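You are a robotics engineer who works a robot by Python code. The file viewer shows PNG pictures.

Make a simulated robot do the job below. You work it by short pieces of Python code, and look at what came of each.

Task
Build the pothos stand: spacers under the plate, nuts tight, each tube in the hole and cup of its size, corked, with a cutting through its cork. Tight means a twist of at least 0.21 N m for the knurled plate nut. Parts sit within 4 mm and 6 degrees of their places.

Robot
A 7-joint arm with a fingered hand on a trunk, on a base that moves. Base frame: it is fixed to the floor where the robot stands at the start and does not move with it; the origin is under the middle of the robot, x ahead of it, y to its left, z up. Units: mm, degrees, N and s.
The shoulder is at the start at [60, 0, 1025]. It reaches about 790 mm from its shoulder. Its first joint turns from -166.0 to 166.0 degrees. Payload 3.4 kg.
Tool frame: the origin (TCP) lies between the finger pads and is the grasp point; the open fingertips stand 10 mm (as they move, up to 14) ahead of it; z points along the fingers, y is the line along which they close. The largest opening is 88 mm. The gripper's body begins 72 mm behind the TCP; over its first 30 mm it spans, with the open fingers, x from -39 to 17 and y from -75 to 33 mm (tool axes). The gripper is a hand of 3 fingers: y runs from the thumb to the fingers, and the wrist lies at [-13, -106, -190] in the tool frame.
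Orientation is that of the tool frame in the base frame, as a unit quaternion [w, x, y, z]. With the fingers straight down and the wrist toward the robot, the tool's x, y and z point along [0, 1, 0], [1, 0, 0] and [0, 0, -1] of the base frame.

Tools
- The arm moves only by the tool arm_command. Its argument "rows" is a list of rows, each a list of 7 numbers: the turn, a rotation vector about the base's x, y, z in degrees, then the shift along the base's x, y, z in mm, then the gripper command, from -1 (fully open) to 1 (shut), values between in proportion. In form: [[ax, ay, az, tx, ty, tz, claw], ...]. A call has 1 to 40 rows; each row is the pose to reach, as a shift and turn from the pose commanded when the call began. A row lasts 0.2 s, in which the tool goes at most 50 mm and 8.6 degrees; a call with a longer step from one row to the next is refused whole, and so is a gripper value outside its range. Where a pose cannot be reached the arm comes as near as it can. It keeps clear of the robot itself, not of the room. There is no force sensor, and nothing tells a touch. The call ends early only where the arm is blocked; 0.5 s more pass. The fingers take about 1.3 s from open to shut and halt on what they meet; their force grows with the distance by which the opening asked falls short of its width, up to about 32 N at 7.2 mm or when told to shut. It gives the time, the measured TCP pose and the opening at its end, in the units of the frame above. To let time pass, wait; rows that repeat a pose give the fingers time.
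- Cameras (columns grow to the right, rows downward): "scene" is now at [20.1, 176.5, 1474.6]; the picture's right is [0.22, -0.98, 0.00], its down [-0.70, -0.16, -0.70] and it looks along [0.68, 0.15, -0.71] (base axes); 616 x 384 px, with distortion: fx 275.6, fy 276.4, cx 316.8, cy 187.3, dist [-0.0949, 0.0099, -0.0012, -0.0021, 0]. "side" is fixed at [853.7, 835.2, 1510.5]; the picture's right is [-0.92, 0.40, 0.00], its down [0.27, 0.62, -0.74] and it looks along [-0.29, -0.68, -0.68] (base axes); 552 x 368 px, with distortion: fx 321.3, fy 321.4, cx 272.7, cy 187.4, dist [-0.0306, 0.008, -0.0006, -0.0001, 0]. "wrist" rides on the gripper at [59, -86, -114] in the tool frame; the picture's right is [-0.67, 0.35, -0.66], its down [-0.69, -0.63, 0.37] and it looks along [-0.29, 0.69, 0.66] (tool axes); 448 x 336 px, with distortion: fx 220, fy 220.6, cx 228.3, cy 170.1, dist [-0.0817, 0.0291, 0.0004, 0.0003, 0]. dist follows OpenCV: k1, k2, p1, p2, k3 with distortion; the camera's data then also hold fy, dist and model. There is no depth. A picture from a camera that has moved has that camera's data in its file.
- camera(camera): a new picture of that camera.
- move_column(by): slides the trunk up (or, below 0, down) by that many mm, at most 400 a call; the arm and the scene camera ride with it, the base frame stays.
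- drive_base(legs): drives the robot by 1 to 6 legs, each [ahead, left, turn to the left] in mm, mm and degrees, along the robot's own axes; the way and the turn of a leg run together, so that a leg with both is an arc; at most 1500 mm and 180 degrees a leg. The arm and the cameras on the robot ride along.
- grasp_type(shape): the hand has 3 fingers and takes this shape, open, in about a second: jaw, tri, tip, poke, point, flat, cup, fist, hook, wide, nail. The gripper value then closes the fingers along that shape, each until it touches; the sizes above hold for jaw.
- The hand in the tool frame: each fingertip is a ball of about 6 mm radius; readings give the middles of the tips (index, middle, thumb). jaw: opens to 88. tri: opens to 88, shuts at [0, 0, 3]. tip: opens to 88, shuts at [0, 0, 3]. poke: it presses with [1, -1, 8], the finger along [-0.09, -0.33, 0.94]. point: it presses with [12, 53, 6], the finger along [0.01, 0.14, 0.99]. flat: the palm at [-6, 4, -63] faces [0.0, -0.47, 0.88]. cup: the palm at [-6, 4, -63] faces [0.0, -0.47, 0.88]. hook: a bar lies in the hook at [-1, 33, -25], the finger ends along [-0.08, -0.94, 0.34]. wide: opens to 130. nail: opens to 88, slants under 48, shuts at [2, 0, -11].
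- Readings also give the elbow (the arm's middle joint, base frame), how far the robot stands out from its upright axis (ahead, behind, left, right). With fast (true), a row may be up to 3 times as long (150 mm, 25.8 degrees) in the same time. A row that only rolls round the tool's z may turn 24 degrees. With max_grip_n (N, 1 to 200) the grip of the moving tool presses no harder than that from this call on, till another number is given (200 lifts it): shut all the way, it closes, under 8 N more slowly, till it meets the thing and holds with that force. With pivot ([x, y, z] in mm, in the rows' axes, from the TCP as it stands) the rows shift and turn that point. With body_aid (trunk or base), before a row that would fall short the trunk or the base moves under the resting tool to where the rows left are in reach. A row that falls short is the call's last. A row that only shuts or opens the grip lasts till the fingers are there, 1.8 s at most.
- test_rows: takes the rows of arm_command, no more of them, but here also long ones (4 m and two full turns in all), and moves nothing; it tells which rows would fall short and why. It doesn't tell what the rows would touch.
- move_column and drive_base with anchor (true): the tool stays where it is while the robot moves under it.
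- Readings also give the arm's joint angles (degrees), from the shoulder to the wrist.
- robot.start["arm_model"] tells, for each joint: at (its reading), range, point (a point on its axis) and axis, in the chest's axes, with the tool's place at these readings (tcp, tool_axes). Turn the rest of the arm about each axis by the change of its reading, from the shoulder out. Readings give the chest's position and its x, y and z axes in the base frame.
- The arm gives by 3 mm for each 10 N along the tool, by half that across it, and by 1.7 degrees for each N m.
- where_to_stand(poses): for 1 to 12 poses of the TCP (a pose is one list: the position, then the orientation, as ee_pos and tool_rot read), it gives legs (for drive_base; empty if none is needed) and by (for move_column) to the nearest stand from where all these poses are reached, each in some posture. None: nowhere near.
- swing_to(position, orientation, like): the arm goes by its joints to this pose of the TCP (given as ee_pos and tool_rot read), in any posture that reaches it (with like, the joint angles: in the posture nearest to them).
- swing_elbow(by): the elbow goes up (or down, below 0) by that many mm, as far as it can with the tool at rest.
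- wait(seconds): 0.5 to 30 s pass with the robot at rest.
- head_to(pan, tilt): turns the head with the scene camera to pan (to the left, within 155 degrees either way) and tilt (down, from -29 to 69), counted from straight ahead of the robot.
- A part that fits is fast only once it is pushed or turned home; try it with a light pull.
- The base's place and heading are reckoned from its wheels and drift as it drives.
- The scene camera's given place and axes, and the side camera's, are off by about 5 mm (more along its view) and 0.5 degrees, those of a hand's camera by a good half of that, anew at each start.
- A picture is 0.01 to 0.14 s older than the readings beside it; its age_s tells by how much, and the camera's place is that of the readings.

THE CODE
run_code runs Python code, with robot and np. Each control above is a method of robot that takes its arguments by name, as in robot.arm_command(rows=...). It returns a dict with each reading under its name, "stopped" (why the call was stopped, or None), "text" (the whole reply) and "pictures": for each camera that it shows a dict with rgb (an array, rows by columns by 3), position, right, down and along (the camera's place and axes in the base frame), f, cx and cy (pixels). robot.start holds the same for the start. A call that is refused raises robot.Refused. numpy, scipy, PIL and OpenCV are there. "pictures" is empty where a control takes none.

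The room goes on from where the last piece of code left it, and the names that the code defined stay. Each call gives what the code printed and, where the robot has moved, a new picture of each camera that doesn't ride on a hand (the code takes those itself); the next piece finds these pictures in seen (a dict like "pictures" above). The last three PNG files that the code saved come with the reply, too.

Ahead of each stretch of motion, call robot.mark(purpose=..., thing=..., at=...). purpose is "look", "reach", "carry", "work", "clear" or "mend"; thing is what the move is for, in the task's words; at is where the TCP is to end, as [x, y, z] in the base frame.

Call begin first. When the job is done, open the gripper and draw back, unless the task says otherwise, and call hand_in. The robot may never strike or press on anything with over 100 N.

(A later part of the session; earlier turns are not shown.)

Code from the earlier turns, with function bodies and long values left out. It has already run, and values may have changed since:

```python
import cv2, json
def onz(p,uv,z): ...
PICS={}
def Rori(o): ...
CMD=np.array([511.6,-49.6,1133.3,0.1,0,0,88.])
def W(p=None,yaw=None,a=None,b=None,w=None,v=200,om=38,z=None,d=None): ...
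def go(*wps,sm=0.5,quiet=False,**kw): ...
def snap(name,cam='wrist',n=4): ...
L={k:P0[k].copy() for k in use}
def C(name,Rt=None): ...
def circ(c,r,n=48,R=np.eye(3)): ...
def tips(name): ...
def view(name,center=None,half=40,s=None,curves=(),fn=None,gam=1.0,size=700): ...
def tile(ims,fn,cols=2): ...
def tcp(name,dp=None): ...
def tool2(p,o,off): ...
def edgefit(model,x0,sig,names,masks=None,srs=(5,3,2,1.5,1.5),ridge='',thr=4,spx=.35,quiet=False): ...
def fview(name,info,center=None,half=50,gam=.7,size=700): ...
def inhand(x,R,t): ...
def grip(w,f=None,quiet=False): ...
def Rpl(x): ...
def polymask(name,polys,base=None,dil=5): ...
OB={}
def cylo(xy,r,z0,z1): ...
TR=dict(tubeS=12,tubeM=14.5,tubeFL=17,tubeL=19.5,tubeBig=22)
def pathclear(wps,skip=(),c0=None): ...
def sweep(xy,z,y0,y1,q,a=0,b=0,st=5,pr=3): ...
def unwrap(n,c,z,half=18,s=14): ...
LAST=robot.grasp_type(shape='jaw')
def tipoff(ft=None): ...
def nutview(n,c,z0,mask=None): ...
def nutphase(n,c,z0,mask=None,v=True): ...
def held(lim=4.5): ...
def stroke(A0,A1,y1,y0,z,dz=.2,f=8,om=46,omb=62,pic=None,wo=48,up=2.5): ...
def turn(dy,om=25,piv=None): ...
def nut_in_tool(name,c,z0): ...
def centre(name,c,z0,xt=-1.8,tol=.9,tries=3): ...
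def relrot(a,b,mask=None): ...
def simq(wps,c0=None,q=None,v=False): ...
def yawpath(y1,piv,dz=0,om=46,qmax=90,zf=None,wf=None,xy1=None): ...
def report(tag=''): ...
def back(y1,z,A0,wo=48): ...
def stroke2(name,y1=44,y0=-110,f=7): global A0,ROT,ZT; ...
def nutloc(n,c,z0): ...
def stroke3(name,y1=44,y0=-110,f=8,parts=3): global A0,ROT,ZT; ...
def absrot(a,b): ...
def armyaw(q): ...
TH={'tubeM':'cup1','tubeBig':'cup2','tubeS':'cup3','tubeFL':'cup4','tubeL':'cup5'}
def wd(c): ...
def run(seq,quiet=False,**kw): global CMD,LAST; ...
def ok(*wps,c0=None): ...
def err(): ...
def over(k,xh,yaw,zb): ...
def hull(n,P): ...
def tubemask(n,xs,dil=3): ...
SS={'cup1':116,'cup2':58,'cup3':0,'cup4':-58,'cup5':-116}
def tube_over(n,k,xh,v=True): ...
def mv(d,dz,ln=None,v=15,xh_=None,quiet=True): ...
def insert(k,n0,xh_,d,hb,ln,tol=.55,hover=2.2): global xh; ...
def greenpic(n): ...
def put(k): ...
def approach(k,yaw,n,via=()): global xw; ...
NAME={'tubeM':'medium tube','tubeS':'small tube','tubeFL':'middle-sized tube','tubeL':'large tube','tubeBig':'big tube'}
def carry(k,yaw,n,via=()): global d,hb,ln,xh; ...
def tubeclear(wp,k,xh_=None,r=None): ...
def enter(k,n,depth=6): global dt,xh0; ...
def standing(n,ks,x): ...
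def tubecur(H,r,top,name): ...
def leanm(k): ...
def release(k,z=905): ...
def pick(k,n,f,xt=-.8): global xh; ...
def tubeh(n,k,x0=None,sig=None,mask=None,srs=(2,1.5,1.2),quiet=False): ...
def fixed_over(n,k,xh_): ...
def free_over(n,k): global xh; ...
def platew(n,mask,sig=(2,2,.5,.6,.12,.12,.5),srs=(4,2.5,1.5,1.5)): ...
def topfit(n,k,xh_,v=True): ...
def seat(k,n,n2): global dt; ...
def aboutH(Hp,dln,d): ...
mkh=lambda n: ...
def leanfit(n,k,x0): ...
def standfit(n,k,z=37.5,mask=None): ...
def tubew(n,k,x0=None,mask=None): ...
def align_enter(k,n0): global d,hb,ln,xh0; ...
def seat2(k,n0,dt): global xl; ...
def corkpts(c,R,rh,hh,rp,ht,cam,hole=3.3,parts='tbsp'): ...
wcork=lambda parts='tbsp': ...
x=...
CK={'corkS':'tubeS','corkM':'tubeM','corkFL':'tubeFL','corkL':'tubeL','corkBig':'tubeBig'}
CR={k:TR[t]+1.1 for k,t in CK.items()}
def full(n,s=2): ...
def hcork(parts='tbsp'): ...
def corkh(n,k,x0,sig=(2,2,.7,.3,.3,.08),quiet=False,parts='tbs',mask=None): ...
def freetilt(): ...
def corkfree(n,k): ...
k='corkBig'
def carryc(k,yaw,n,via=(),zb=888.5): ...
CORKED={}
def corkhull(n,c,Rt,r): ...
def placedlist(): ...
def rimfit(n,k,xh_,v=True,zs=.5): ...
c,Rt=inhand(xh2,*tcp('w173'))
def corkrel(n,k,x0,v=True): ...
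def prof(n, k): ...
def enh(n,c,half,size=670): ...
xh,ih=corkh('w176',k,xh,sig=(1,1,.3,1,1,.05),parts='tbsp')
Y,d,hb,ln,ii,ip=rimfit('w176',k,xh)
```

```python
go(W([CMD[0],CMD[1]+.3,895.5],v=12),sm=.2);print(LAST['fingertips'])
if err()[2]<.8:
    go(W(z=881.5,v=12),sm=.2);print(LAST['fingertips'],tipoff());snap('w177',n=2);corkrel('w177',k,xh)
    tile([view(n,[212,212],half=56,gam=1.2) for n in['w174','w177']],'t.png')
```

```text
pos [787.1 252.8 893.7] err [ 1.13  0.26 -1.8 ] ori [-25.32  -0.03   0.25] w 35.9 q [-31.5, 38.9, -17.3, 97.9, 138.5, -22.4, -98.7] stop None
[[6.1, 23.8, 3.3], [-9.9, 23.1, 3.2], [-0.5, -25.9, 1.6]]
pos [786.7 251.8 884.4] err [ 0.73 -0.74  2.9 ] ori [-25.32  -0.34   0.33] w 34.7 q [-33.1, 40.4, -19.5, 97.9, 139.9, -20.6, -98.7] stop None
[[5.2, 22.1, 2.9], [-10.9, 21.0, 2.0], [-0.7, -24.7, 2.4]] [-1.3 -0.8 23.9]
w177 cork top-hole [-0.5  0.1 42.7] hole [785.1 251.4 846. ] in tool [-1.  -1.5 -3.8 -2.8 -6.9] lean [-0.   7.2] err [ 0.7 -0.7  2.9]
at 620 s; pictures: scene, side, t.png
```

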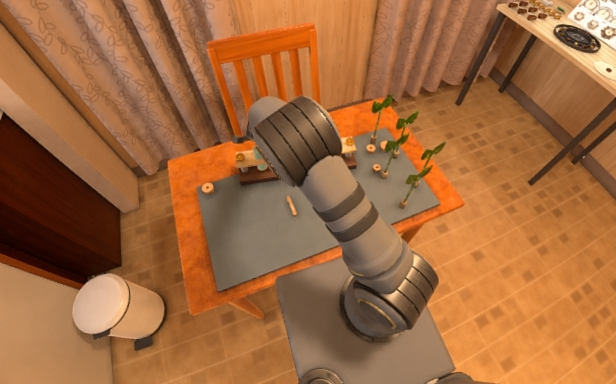

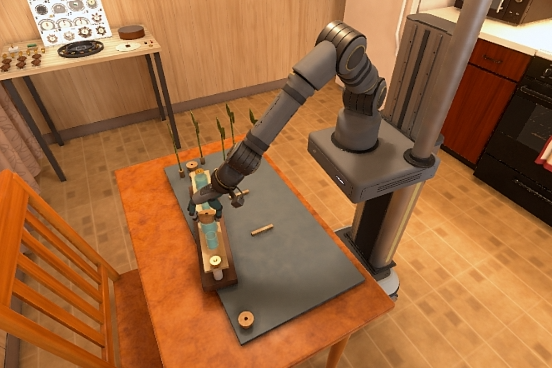

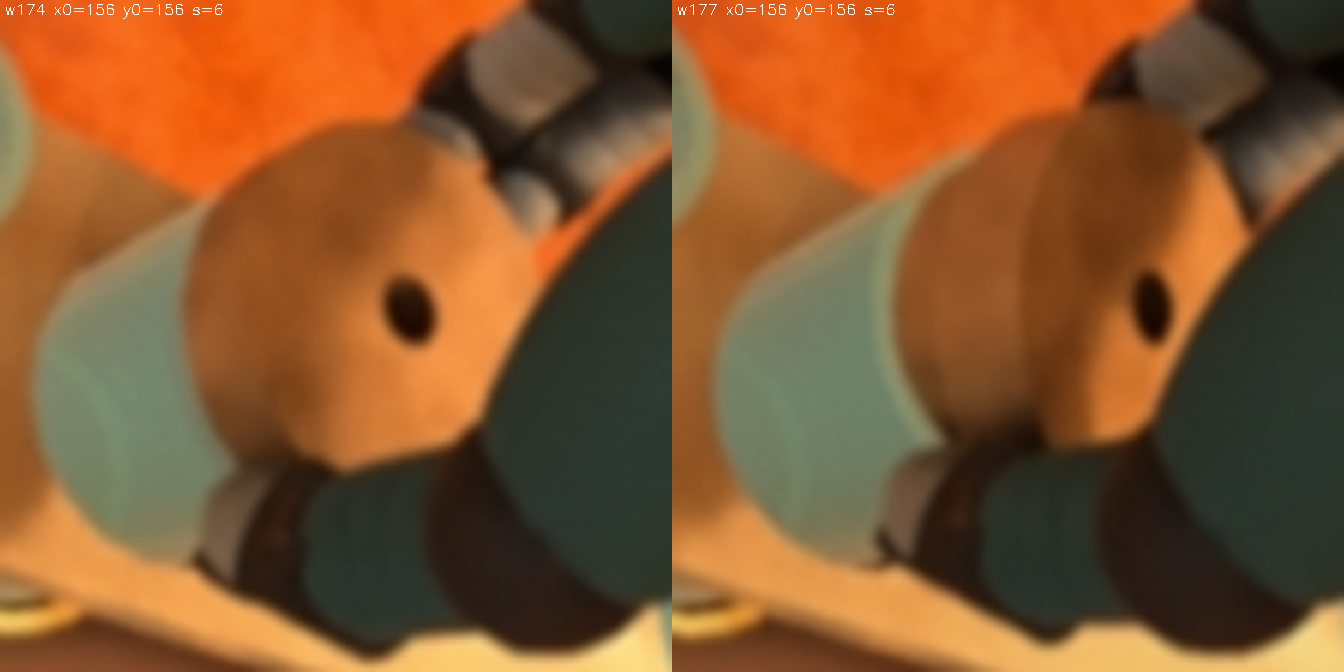

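```python
snap('w178',n=5);n='w178';best=None
for tx in(-25,-15,-5,5,15):
  for ty in(-25,-15,-5,5,15):
    R,t=tcp(n);o_,dd=C(n)['position'],None
    X=onz(C(n),np.array([[156+(1153-672+.5)/6-.5,156+306.5/6-.5]]),898.)[0] if True else 0
    x0=np.r_[R.T@(np.ravel(X)-t),tx,ty,22.8,0,21] if np.size(X)==3 else None
    x,ii=edgefit(hcork('tbs'),x0,[2,2,2,8,8,.05,.01,.01],[n],srs=(4,2.5,1.5),thr=3,quiet=True);sc=np.exp(-.5*(ii[n]['e']/.4)**2).sum()
    if best is None or sc>best[0]:best=(sc,x,ii)
sc,x,ii=best;c,Rt=inhand(x,*tcp(n));print(sc,x,c,np.degrees(np.arcsin(Rt[:2,2])),'plug bottom centre',c-Rt[:,2]*21,tips(n))
tile([fview(n,ii,[212,212],56),view(n,[212,212],half=56,curves=[circ(c-Rt[:,2]*21,19,R=Rt),circ([786.5,251.5,883],22),circ([786.5,251.5,883],19.55)])],'t.png')
```

```text
Traceback (most recent call last):
  File "code214", line 6, in <module>
    X=onz(C(n),np.array([[156+(1153-672+.5)/6-.5,156+306.5/6-.5]]),898.)[0] if True else 0
      ~~~^^^^^^^^^^^^^^^^^^^^^^^^^^^^^^^^^^^^^^^^^^^^^^^^^^^^^^^^^^^^^^^
  File "code2", line 26, in onz
    o,d=ray(p,uv);return o+d*(z-o[2])/d[2]
        ~~~^^^^^^
  File "code2", line 10, in ray
    n=cv2.undistortPointsIter(np.array([[uv]],float),Kof(p),np.array(p['dist'],float),None,None,(3,50,1e-9))[0,0]
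      ~~~~~~~~~~~~~~~~~~~~~~~^^^^^^^^^^^^^^^^^^^^^^^^^^^^^^^^^^^^^^^^^^^^^^^^^^^^^^^^^^^^^^^^^^^^^^^^^^^^^^^
cv2.error: OpenCV(4.12.0) /io/opencv/modules/core/src/matrix_transform.cpp:181: error: (-215:Assertion failed) _src.dims() <= 2 && esz <= 32 in function 'transpose'
at 620 s; pictures: none, as the robot has not moved
```

```python
n='w178';best=None;R,t=tcp(n);X=onz(C(n),[156+(1153-672+.5)/6-.5,156+306.5/6-.5],898.)
for tx in(-25,-15,-5,5,15):
  for ty in(-25,-15,-5,5,15):
    x0=np.r_[R.T@(X-t),tx,ty,22.8,0,21]
    x,ii=edgefit(hcork('tbs'),x0,[2,2,2,8,8,.05,.01,.01],[n],srs=(4,2.5,1.5),thr=3,quiet=True);sc=np.exp(-.5*(ii[n]['e']/.4)**2).sum()
    if best is None or sc>best[0]:best=(sc,x,ii)
sc,x,ii=best;c,Rt=inhand(x,*tcp(n));print(sc,x,c,np.degrees(np.arcsin(Rt[:2,2])),'plug bottom centre',c-Rt[:,2]*21,tips(n))
tile([fview(n,ii,[212,212],56),view(n,[212,212],half=56,curves=[circ(c-Rt[:,2]*21,19,R=Rt),circ([786.5,251.5,883],22),circ([786.5,251.5,883],19.55)])],'t.png')
```

```text
62.05387327766911 [ -2.22  -0.54 -14.69  -1.21  15.84  22.81   0.    21.  ] [784.9  249.97 899.53] [ -8.18 -13.97] plug bottom centre [787.89 255.04 879.37] [array([808.67, 247.09, 882.11]), array([800.8, 233. , 882.9]), array([763.83, 261.73, 882.34])]
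at 620 s; pictures: t.png
```

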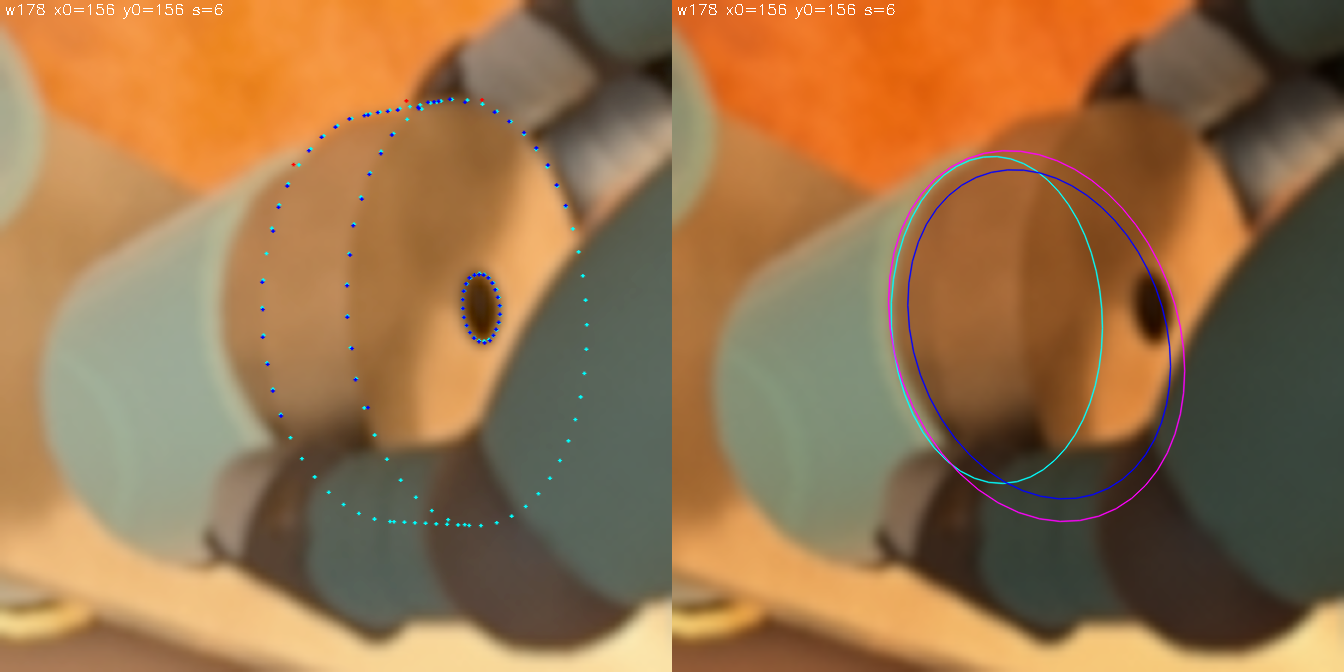

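```python
robot.mark(purpose='mend',thing=NAME[k],at=[float(CMD[0]),float(CMD[1]),901.])
grip(58);go(W(z=900.5,v=50),sm=.25);snap('w179',n=4)
def corkany(n,k,X,tl=(-15,0,15),r=None,zs=2):
    best=None;R,t=tcp(n);r=r or CR[k]
    for tx in tl:
      for ty in tl:
       for dz in(-3,0,3):
        x0=np.r_[R.T@(X+[0,0,dz]-t),tx,ty,r,0,21]
        x,ii=edgefit(hcork('tbs'),x0,[2,2,zs,8,8,.05,.01,.01],[n],srs=(4,2.5,1.5),thr=3,quiet=True);sc=np.exp(-.5*(ii[n]['e']/.4)**2).sum()
        if best is None or sc>best[0]:best=(sc,x,ii)
    sc,x,ii=best;c,Rt=inhand(x,R,t);print(n,'score %.0f'%sc,x[:6].round(1),'top',c.round(1),'lean',np.degrees(np.arcsin(Rt[:2,2])).round(1));return x,c,Rt,ii
x,c,Rt,ii=corkany('w179',k,np.array([785,250,897.]),r=22.85)
tile([fview('w179',ii,[212,212],56),view('w179',[212,212],half=56,curves=[circ(c-Rt[:,2]*21,19,R=Rt),circ([786.5,251.5,883],22),circ([786.5,251.5,883],19.55)])],'t.png')
```

```text
grip 56.0 [[4.7, 34.2, 2.9], [-9.1, 34.7, 3.9], [-0.3, -36.0, 1.4]]
pos [786.1 251.6 900.4] err [ 0.13 -0.94 -0.1 ] ori [-25.32  -0.03   0.25] w 56.0 q [-31.8, 37.8, -17.8, 98.1, 140.1, -23.0, -100.5] stop None
w179 score 77 [ 1.8 -0.9  6.2 -0.7 -0.1 22.9] top [786.5 253.2 893.9] lean [-0.8  0.2]
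at 623 s; pictures: scene, side, t.png
```

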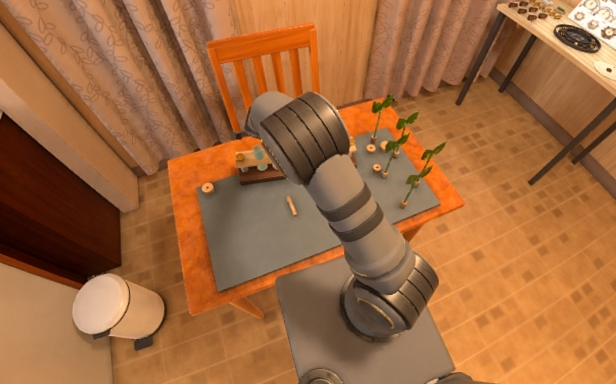

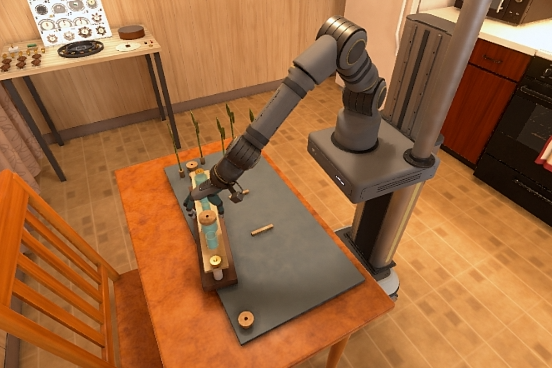

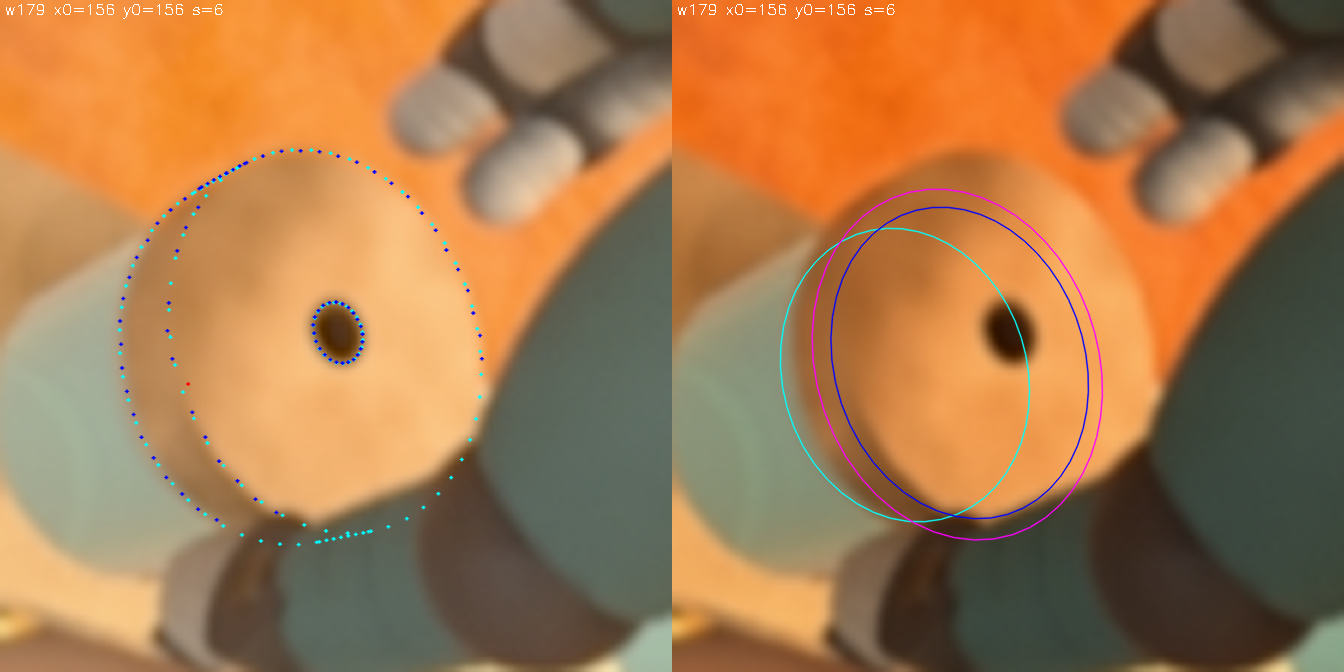

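```python
p=tool2([786.2,252.2,0],CMD[3:6],[-1.2,1.2,0])-[.4,-.8,0];robot.mark(purpose='work',thing=NAME[k],at=[float(p[0]),float(p[1]),900.])
go(W(z=909,v=50),W([p[0],p[1],909],w=0),sm=.2);print(LAST['fingertips'])
go(W(z=897,v=15),sm=.2);print(LAST['fingertips']);snap('w180',n=3)
x,c,Rt,ii=corkany('w180',k,np.array([786.5,252.5,893.5]),tl=(0,),r=22.85)
tile([fview('w180',ii,[212,212],56),full('w180')],'t.png')
```

```text
pos [785.1 254.4 906.2] err [-0.12 -0.19 -2.8 ] ori [-25.32  -0.03   0.25] w 0.0 q [-31.6, 36.7, -17.0, 98.1, 140.2, -24.2, -101.1] stop None
[[5.6, 3.8, 2.8], [-9.0, 2.4, 2.3], [-1.0, -0.9, 1.0]]
pos [787.3 253.7 903.7] err [ 2.08 -0.89  6.7 ] ori [-25.07  -0.33   0.74] w 0.0 q [-31.4, 37.5, -17.1, 97.9, 139.6, -22.9, -100.3] stop None
[[5.4, 1.9, 1.7], [-9.0, 2.4, 2.3], [-1.0, -0.9, 1.0]]
w180 score 69 [-0.6 -1.4 10.7  0.4 -0.7 22.8] top [785.7 253.9 893.1] lean [-0.  -0.1]
at 628 s; pictures: scene, side, t.png
```

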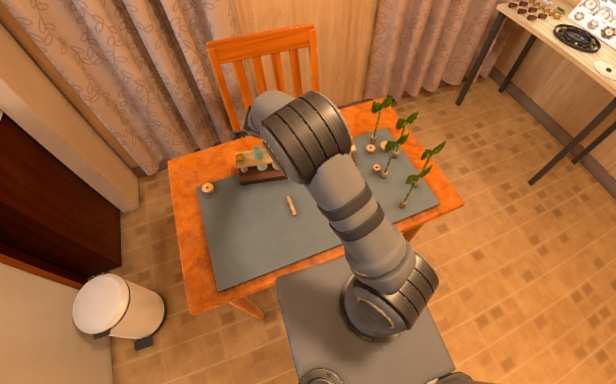

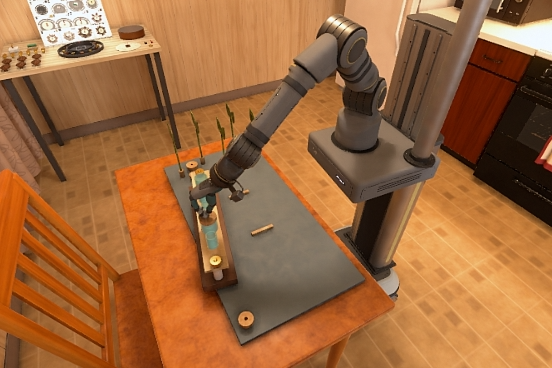

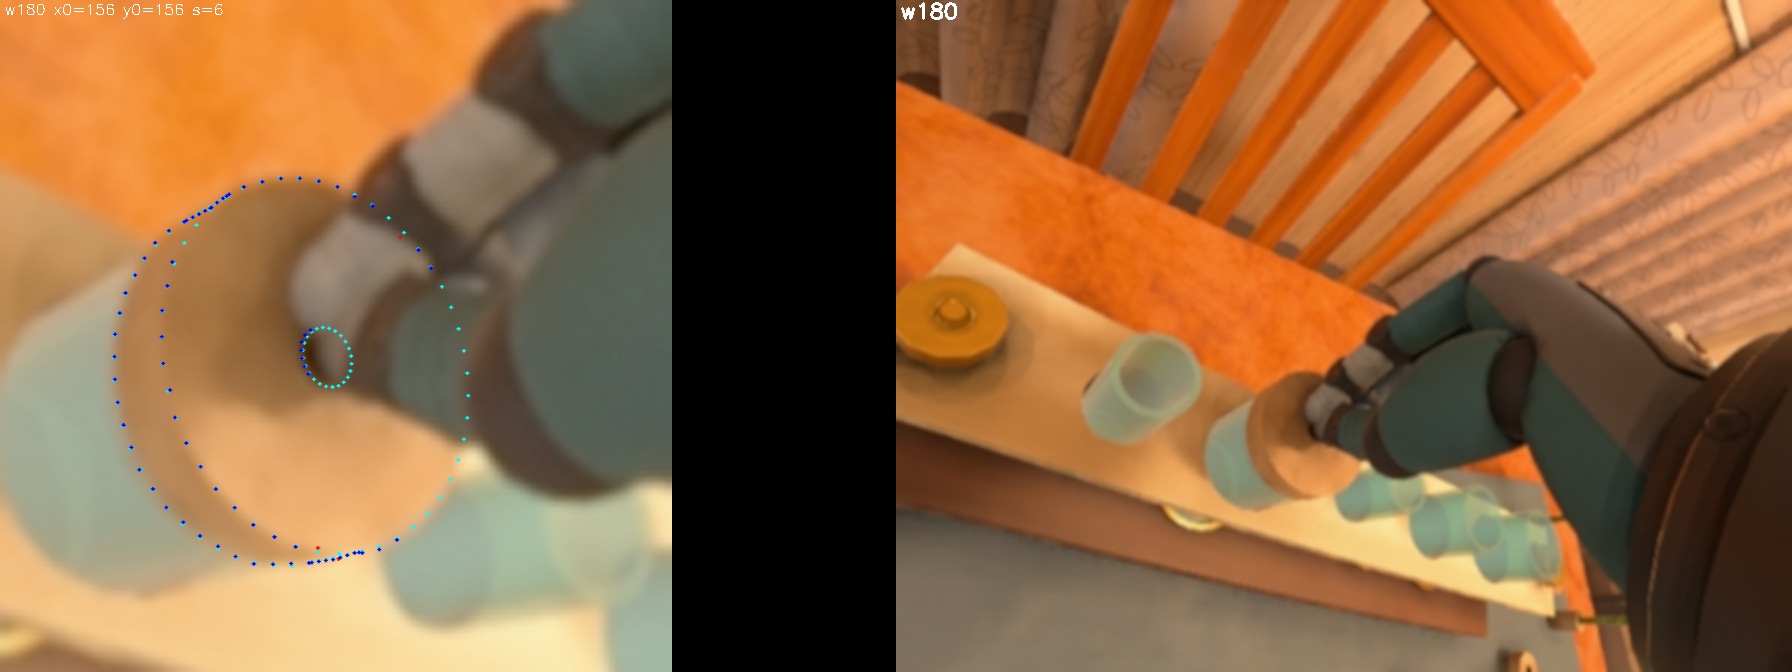

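```python
x,ip=platew('w180',polymask('w180',corkhull('w180',c,Rt,23),base=tubemask('w180',placedlist()),dil=3));print(x,x[:3]+Rpl(x)[:,0]*SS['cup2'])
p=tool2([786,253.4,893.5-3],CMD[3:6],[-.3,-.5,0])-[.5,-.9,-1.5];robot.mark(purpose='work',thing=NAME[k],at=p.tolist())
go(W(z=909,v=50),W([p[0],p[1],909],w=57),W(p,v=60),sm=.2);snap('w181',n=2)
x,c,Rt,ii=corkany('w181',k,np.array([786,253.4,893.5]),tl=(0,),r=22.85,zs=.6)
if abs(x[0])<1.5 and abs(x[1]+.5)<2:
    grip(0,7);snap('w182',n=3);z0=LAST['ee_pos'][2]
    go(W(d=[0,0,4.2],v=10),sm=.2);print('rose',LAST['ee_pos'][2]-z0);snap('w183',n=3)
    tile([view(n,[200,212],half=56,gam=1.2) for n in['w182','w183']]+[enh(n,[200,212],56,700) for n in['w182','w183']],'t.png')
```

```text
[777.58 194.24 845.52  82.3   -0.02  -0.15   0.72] [785.35 251.72 845.67]
pos [786.  254.1 890.9] err [-0.08 -0.26 -1.1 ] ori [-24.91   0.13   0.22] w 57.4 q [-31.2, 39.1, -16.8, 97.8, 138.5, -22.2, -98.9] stop None
w181 score 66 [-0.8 -0.4 -2.9 -0.9 -0.5 22.9] top [785.9 252.9 893.6] lean [-0.6  0.6]
grip 39.6 [[4.5, 25.3, 2.9], [-9.4, 24.5, 2.8], [-0.5, -27.7, 2.4]]
pos [785.1 254.2 894.3] err [-0.98 -0.16 -1.9 ] ori [-24.91   0.13   0.22] w 39.0 q [-31.0, 38.4, -16.5, 98.0, 138.6, -22.6, -99.3] stop None
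rose 3.3999999999999773
at 634 s; pictures: scene, side, t.png
```

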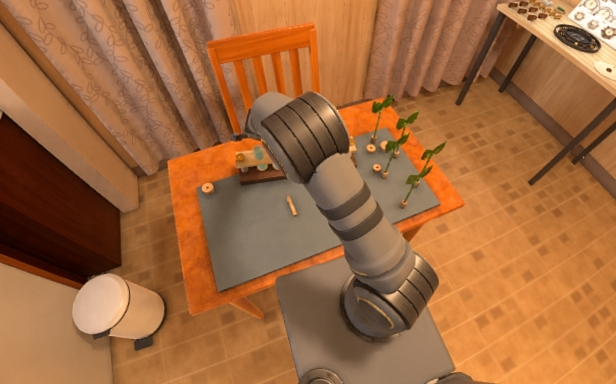

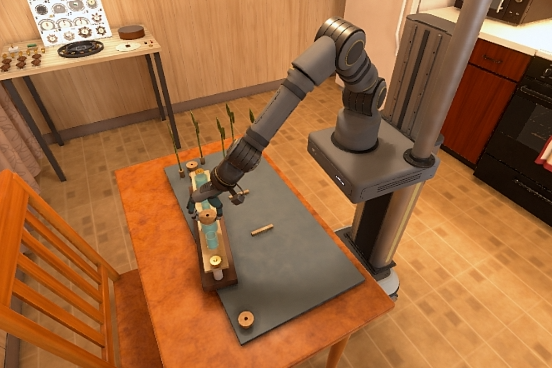

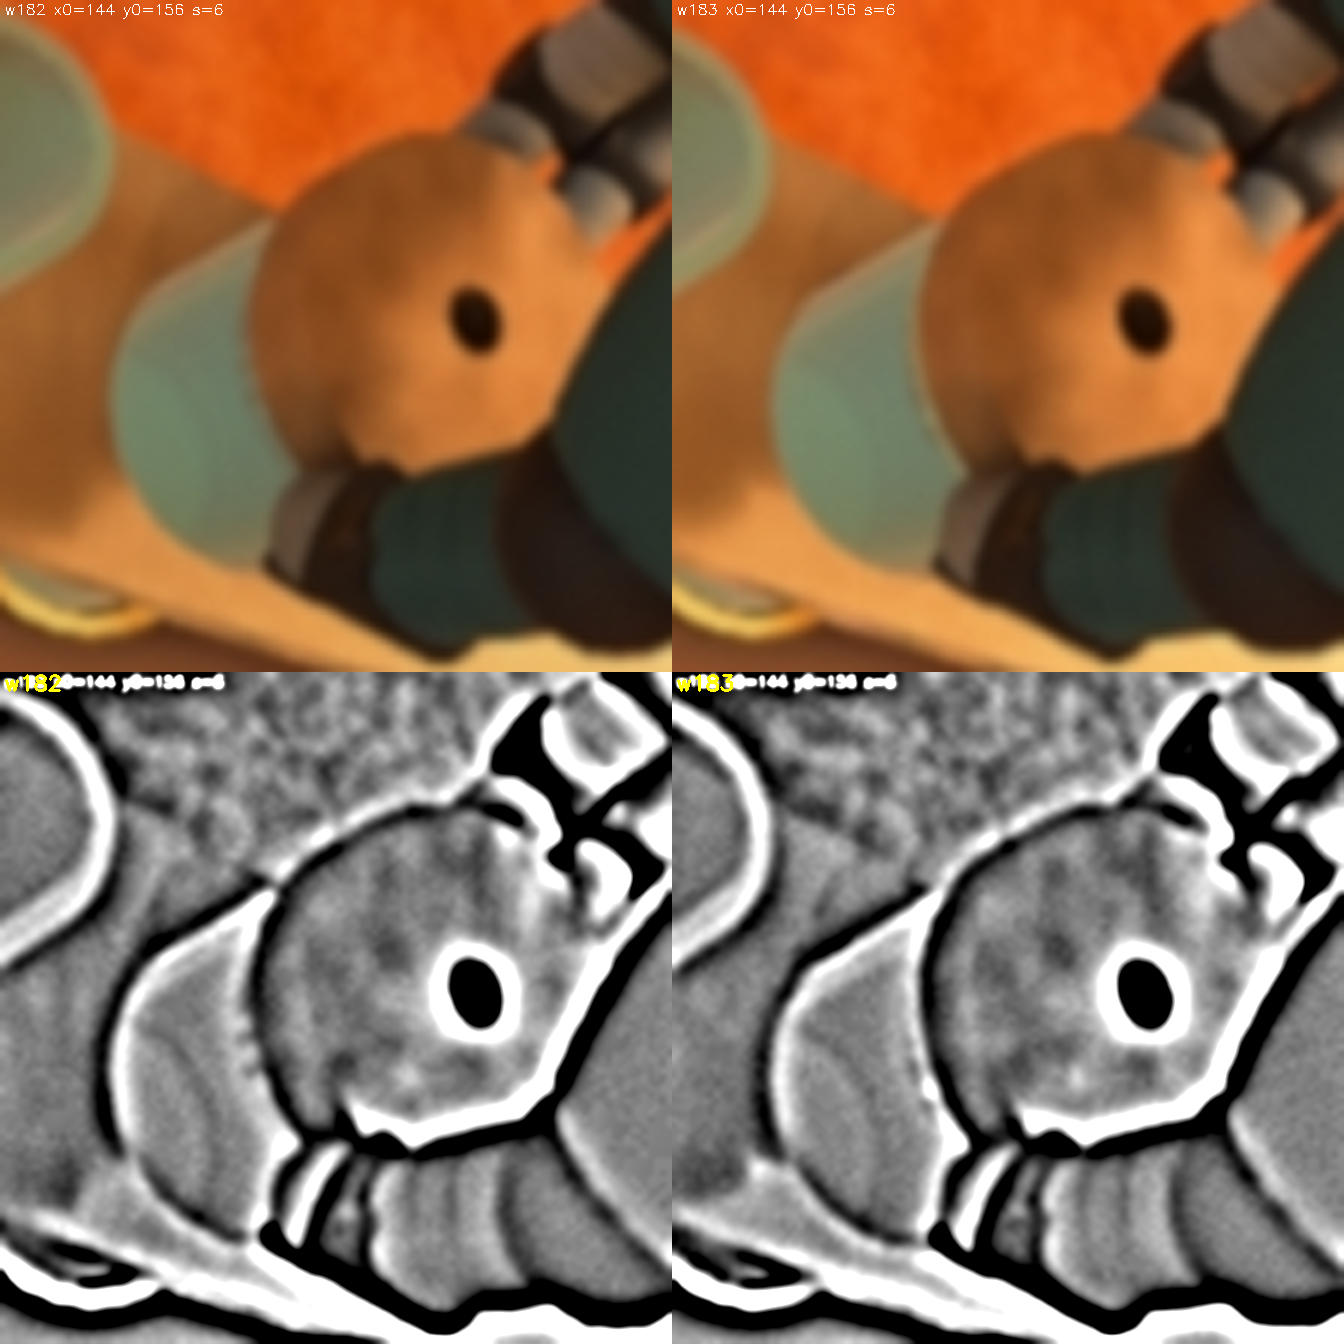

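```python
go(W(d=[.3,-.3,-6],v=14),sm=.2)
for kk in CK:
    CR[kk]=TR[CK[kk]]+.9;L[kk][2]=782.
    if kk in OB:OB[kk]=cylo(L[kk],CR[kk],760,782)
def releasec(k):
    t=CK[k];robot.mark(purpose='clear',thing=NAME[k],at=[float(CMD[0]),float(CMD[1]),915.])
    grip(2*CR[k]+12,quiet=True);CORKED[t]=1;OB[k+'in']=cylo(L[TH[t]],CR[k],883,894.5);print('open',LAST['grip_width'])
releasec(k);snap('w184',n=2);corkany('w184',k,np.array([786,253.,893.5]),tl=(0,),zs=1)
def refitc(k,names):
    for n in names:
        x,ii=edgefit(wcork('tb'),[*L[k],CR[k]+.15,11,CR[k]-4,21,3.7],[3,3,.2,.3,.2,.01,.01,.2],[n],srs=(4,2,1.5),quiet=True);print(k,n,x[:5].round(1),len(ii[n]['e']),np.median(np.abs(ii[n]['e'])).round(2))
refitc('corkFL',['w14','w13','w156o','w89','w138o','w62'])
refitc('corkS',['w162o','w124','w161','w167','w93'])
refitc('corkM',['w1201','w110','w103','w162','w168'])
refitc('corkL',['w103','w162','w168','w20'])
```

```text
pos [785.7 253.2 889.7] err [-0.68 -0.86 -0.5 ] ori [-24.91   0.07   0.32] w 39.0 q [-32.8, 39.6, -18.9, 97.9, 141.0, -21.3, -100.5] stop None
open 57.1
w184 score 68 [-0.3 -0.2 -4.7 -0.4 -0.5 22.9] top [785.8 253.3 892.9] lean [-0.3  0.3]
corkFL w14 [774.9 497.6 782.   17.9  11. ] 95 0.09
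corkFL w13 [774.7 497.7 782.   17.9  10.8] 92 0.07
corkFL w156o [774.5 497.4 782.   18.   10.9] 94 0.11
corkFL w89 [775.7 497.2 782.   18.   11. ] 90 0.12
corkFL w138o [774.3 497.2 782.   18.   10.9] 95 0.1
corkFL w62 [775.  498.6 782.   18.6  11.1] 86 0.44
corkS w162o [680.6 -54.  782.   13.   11. ] 95 0.11
corkS w124 [680.2 -55.  782.   13.   11.1] 96 0.09
corkS w161 [680.1 -54.3 782.   13.   10.9] 92 0.1
corkS w167 [682.2 -53.7 782.   13.1  10.9] 96 0.17
corkS w93 [681.7 -54.9 782.   13.   11. ] 79 0.09
corkM w1201 [764.3 -70.2 782.   15.6  11. ] 78 0.07
corkM w110 [765.3 -69.2 782.   15.7  10.9] 93 0.08
corkM w103 [765.4 -69.3 782.   15.6  10.9] 96 0.17
corkM w162 [765.4 -69.8 782.   15.7  11. ] 96 0.11
corkM w168 [765.1 -68.7 782.   15.8  10.9] 96 0.1
corkL w103 [ 759.2 -125.2  782.    20.6   10.9] 93 0.12
corkL w162 [ 759.3 -125.9  782.    20.6   11. ] 96 0.11
corkL w168 [ 758.9 -124.5  782.    20.4   10.9] 94 0.12
corkL w20 [ 760.  -124.3  782.    20.5   10.9] 67 0.13
at 636 s; pictures: scene, side
```

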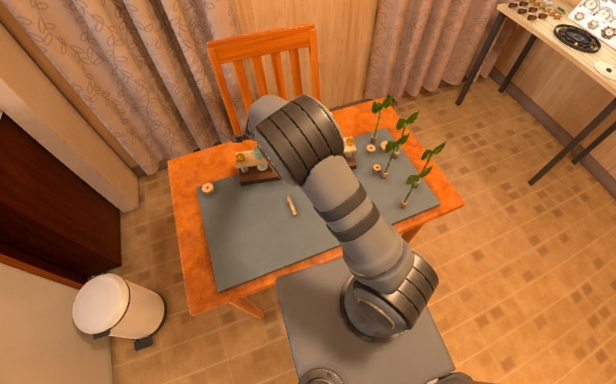

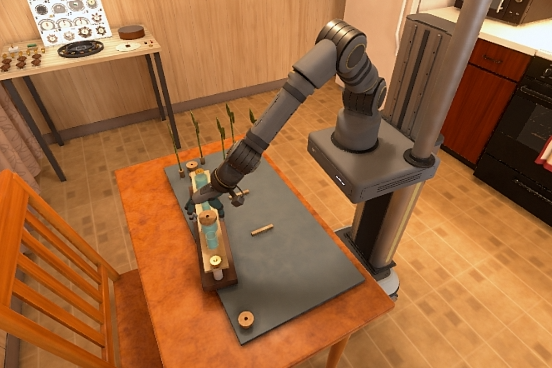

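```python
for kk,xy in dict(corkFL=(774.8,497.5),corkS=(681,-54.4),corkM=(765.2,-69.4),corkL=(759.3,-125.1)).items():
    L[kk][:2]=xy;CR[kk]=TR[CK[kk]]+1.;OB[kk]=cylo(L[kk],CR[kk],760,782)
def cpos(k,o,xt=-.5,yt=-.7,zt=-3.0): return tool2(L[k],o,[xt,yt,zt])-[.3,-.8,-1.6]
def pickc(k,n,f=8,xt=-.5):
    global xh
    for i in range(3):
        snap(n+'o',n=2);xh,ii=corkfree(n+'o',k);R=Rori(CMD[3:6])
        if abs(xh[0]-xt)<1.25 and abs(xh[1]+.7)<2.2 and -5.6<xh[2]<-1.0 or i==2:break
        q=CMD.copy();q[:3]+=R@[(xh[0]-xt)*.75,(xh[1]+.7)*.6,(xh[2]+3)*.6];run([q],quiet=True)
    grip(0,f);print(tipoff());H=L[TH[CK[k]]];OB.pop(k,None)
    robot.mark(purpose='carry',thing=NAME[k],at=[float(H[0]),float(H[1]),891.]);return ii
k='corkFL';o=[-12,0,0];p=cpos(k,o)
wp=[W(z=915,v=80),W([780,400,915],yaw=-16,w=2*CR[k]+12,v=210),W([p[0],p[1]-4,830],yaw=-12,v=200),W(p,v=80)]
cl=pathclear(wp,skip=(k,'corkBigin'));print(cl,simq(wp),ok(*wp),pathclear(wp[1:],skip=(k,),c0=np.r_[CMD[:2],915,CMD[3:]]))
if cl[0][0]>6:
    robot.mark(purpose='reach',thing=NAME[k],at=p.tolist());go(*wp,sm=.4)
    ii=pickc(k,'w185');go(W(d=[0,-3,30],v=70),sm=.3);print(LAST['fingertips'],tipoff());snap('w185',n=2)
    xh,ih=corkh('w185',k,xh,sig=(2,2,.5,2,2,.05),parts='tbsp');tile([fview('w185o',ii,[212,212],48),fview('w185',ih,[212,212],48)],'t.png')
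```

```text
((7.0, 'tubeBigin', 5), array([786., 254., 891., -25.,  -0.,   0.,  58.])) (array([-47.,  74., -10.,  54., 143., -36., -95.]), 34, np.float64(0.0)) True ((10.3, 'corkBigin', 5), array([785., 277., 915., -24.,  -0.,   0.,  56.]))
pos [776.4 496.4 777. ] err [ 1.11 -2.24 -3.6 ] ori [-12.18   0.27   0.22] w 48.7 q [-44.0, 74.6, -4.7, 53.3, 136.6, -37.8, -92.7] stop None
expected [ 0.4 -1.8 -4.6]
w185o cork in tool [ 0.05 -2.09 -4.35 -0.25 -0.29 17.99] score 72 76
grip 31.7 [[5.4, 21.2, 3.4], [-9.0, 20.5, 3.4], [0.5, -22.0, 2.0]]
[-0.8  0.  22.1]
pos [775.9 494.7 807.1] err [ 0.61 -0.94 -3.5 ] ori [-12.18   0.27   0.22] w 28.3 q [-44.8, 68.9, -6.2, 58.1, 139.1, -37.8, -94.7] stop None
[[5.1, 21.3, 3.6], [-8.8, 18.6, 3.7], [0.5, -22.0, 2.0]] [ 2.1 -0.3 21.8]
w185 cork in tool [ 0.15  0.07 -3.75  0.68 -0.78 17.97] score 75 85
at 642 s; pictures: scene, side, t.png
```

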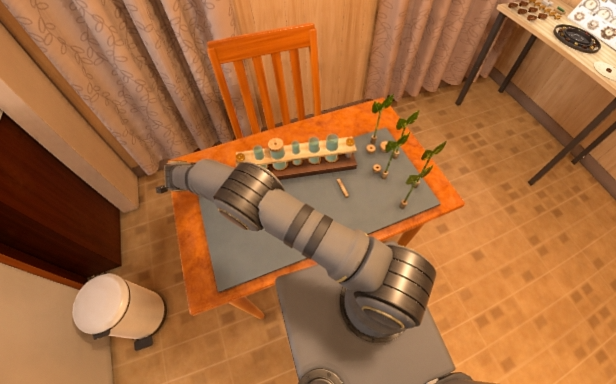

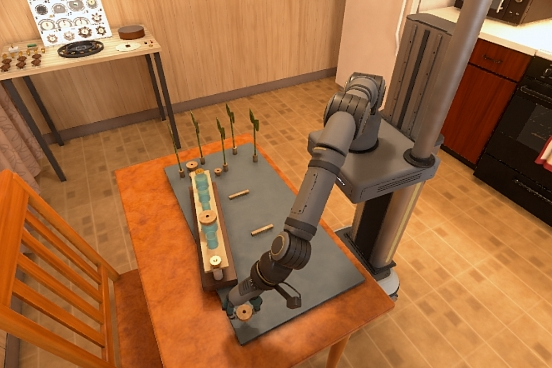

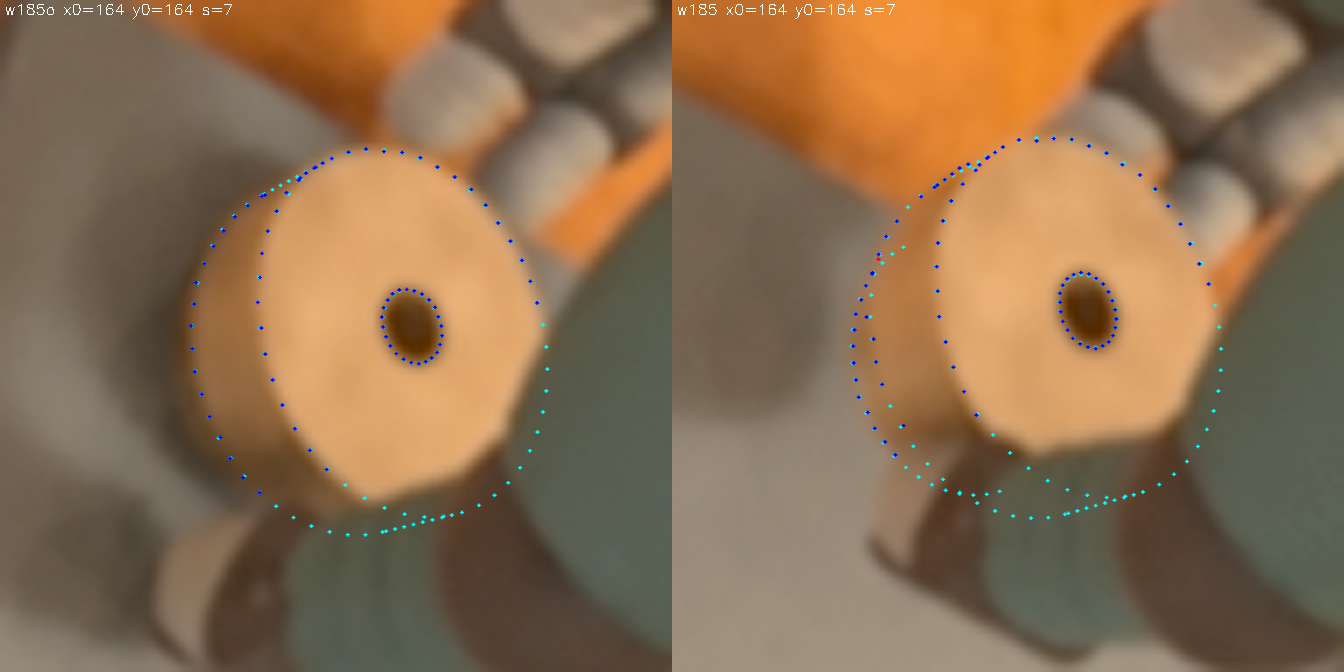

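```python
xh[2]=-4.4;xh,ih=corkh('w185',k,xh,sig=(2,2,.15,2,2,.15),parts='tbsp')
def hover(n,k):
    global xh,Y,d,hb,ln
    xh,ih=corkh(n,k,xh,sig=(1,1,.15,1,1,.15),parts='tbsp');Y,d,hb,ln,ii,ip=rimfit(n,k,xh)
    tile([fview(n,ih,[205,212],50),fview(n,ii,[205,212],50)],'t.png')
carryc(k,-22,'w186',via=[W([755,455,885],v=170),W([735,300,927],yaw=-17,v=220)],zb=887.5);hover('w186',k)
for n in['w160','w159b','w166','w167']:standfit(n,'tubeFL',36.6)
```

```text
w185 cork in tool [ 0.5  -0.38 -4.35  0.52 -0.79 17.81] score 76 85
((10.5, 'tubeFLin', 5), array([770., 136., 905., -22.,  -1.,   1.,   0.])) (array([ -14.,   30.,  -16.,  109.,  135.,   -9., -112.]), 42, np.float64(0.0)) (12.1, 'corkBigin', array([751., 226., 923.]))
pos [770.8 135.7 905.6] err [0.74 0.02 0.25] ori [-22.02  -0.45   1.08] w 28.2 q [-12.9, 30.2, -14.0, 109.2, 133.1, -9.5, -110.6] stop None
[[4.5, 20.3, 2.4], [-8.8, 18.6, 3.7], [0.5, -22.0, 2.0]] [ 0.4 -0.7 21.3]
w186 cork in tool [ 0.51 -0.36 -4.32  0.19 -0.02 17.78] score 72 81
w186 hole [770.  138.5 846. ] glare 1.0 52 rim-hole [ 0.7 -0.  36.9] sc [70, 50, 70, 50, 46] | plug-rim [-0.12 -2.47] h 6.2 lean [-0.6 -0.8] cam dir [-0.59  0.81]
w160 tubeFL top-hole [ 0.1  0.5 36.6] score 64 hole [769.8 136.6 846.1]
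w159b tubeFL top-hole [-0.   0.1 37. ] score 63 hole [769.9 137.6 846.1]
w166 tubeFL top-hole [ 0.2  1.4 35.8] score 109 hole [770.4 136.3 846. ]
w167 tubeFL top-hole [ 0.2  1.2 35.8] score 113 hole [770.5 136.5 846. ]
at 645 s; pictures: scene, side, t.png
```

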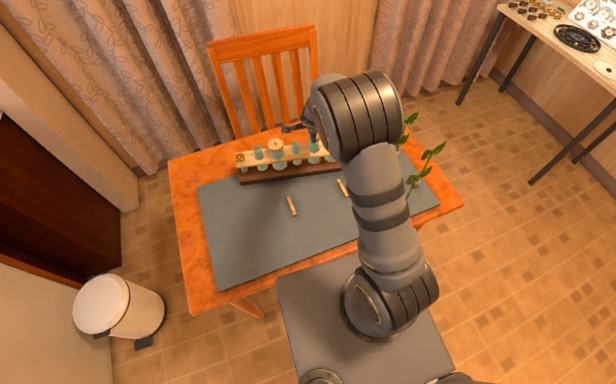

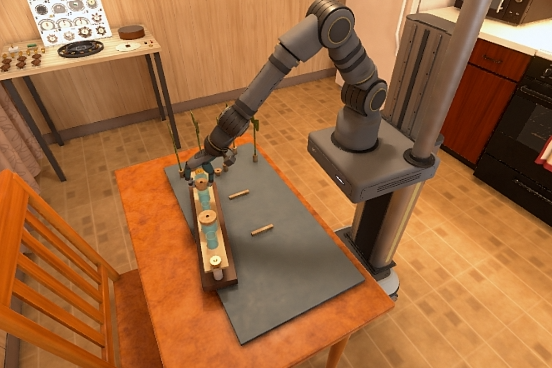

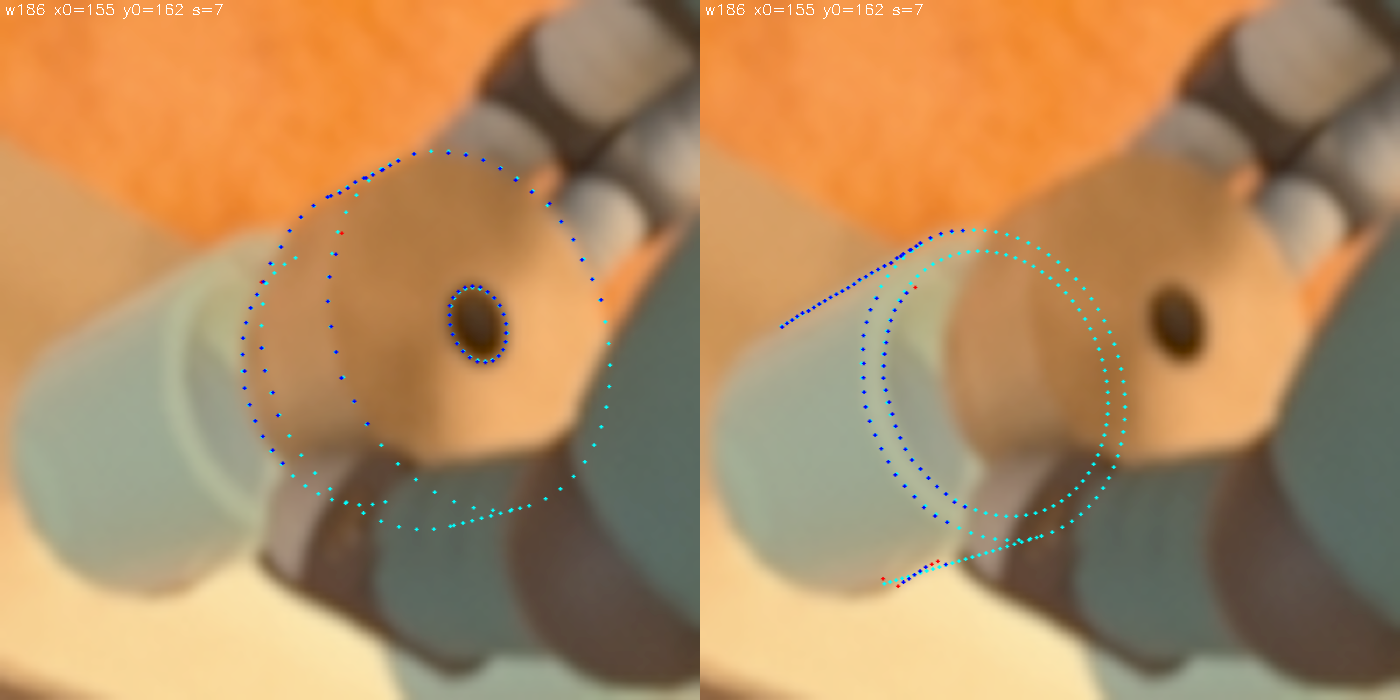

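```python
def seatc(k,n,tol=1.0):
    global xh
    for i in range(3):
        go(mv(d*.85,-(hb-2.2) if hb>2.2 else 0,ln*.6 if np.hypot(*ln)>.8 else None),sm=.2);snap(n+'_%d'%i,n=3);hover(n+'_%d'%i,k)
        if np.hypot(*d)<tol:break
    else:return False
    robot.mark(purpose='work',thing=NAME[k],at=[float(CMD[0]),float(CMD[1]),889.])
    go(mv(d*.5,-(hb+4.5),None,v=14),sm=.2);print(LAST['fingertips']);snap(n+'_in',n=2)
    x_,dd,ih=corkrel(n+'_in',k,xh);return x_,dd,ih
r=seatc(k,'w187')
if r:tile([fview('w187_in',r[2],[205,212],50)],'t2.png')
```

```text
pos [770.4 136.9 900.7] err [ 0.14 -1.02 -0.63] ori [-22.02  -0.42   0.41] w 28.2 q [-15.1, 31.3, -15.9, 109.1, 132.2, -9.1, -108.8] stop None
w187_0 cork in tool [ 0.48 -0.43 -4.3   0.48  0.64 17.84] score 68 80
w187_0 hole [769.4 137.1 846.1] glare 1.0 54 rim-hole [ 0.9  0.4 36.8] sc [46, 43, 46, 43, 25] | plug-rim [-0.18 -0.12] h 1.4 lean [-0.4 -1. ] cam dir [-0.57  0.83]
pos [769.2 137.3 893.1] err [-1.15 -0.68 -2.36] ori [-22.02  -0.51   0.35] w 28.2 q [-16.4, 32.5, -17.4, 109.0, 131.5, -8.1, -107.3] stop None
[[4.5, 20.3, 2.4], [-8.8, 18.6, 3.7], [0.5, -22.0, 2.0]]
w187_in cork top-hole [ 0.7  0.7 51.6] hole [769.1 136.6 846. ] in tool [ 0.1  0.2 -3.6  0.8 -0.3] lean [ 0.3 -0.2] err [-1.2 -0.7 -2.4]
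at 647 s; pictures: scene, side, t.png, t2.png
```

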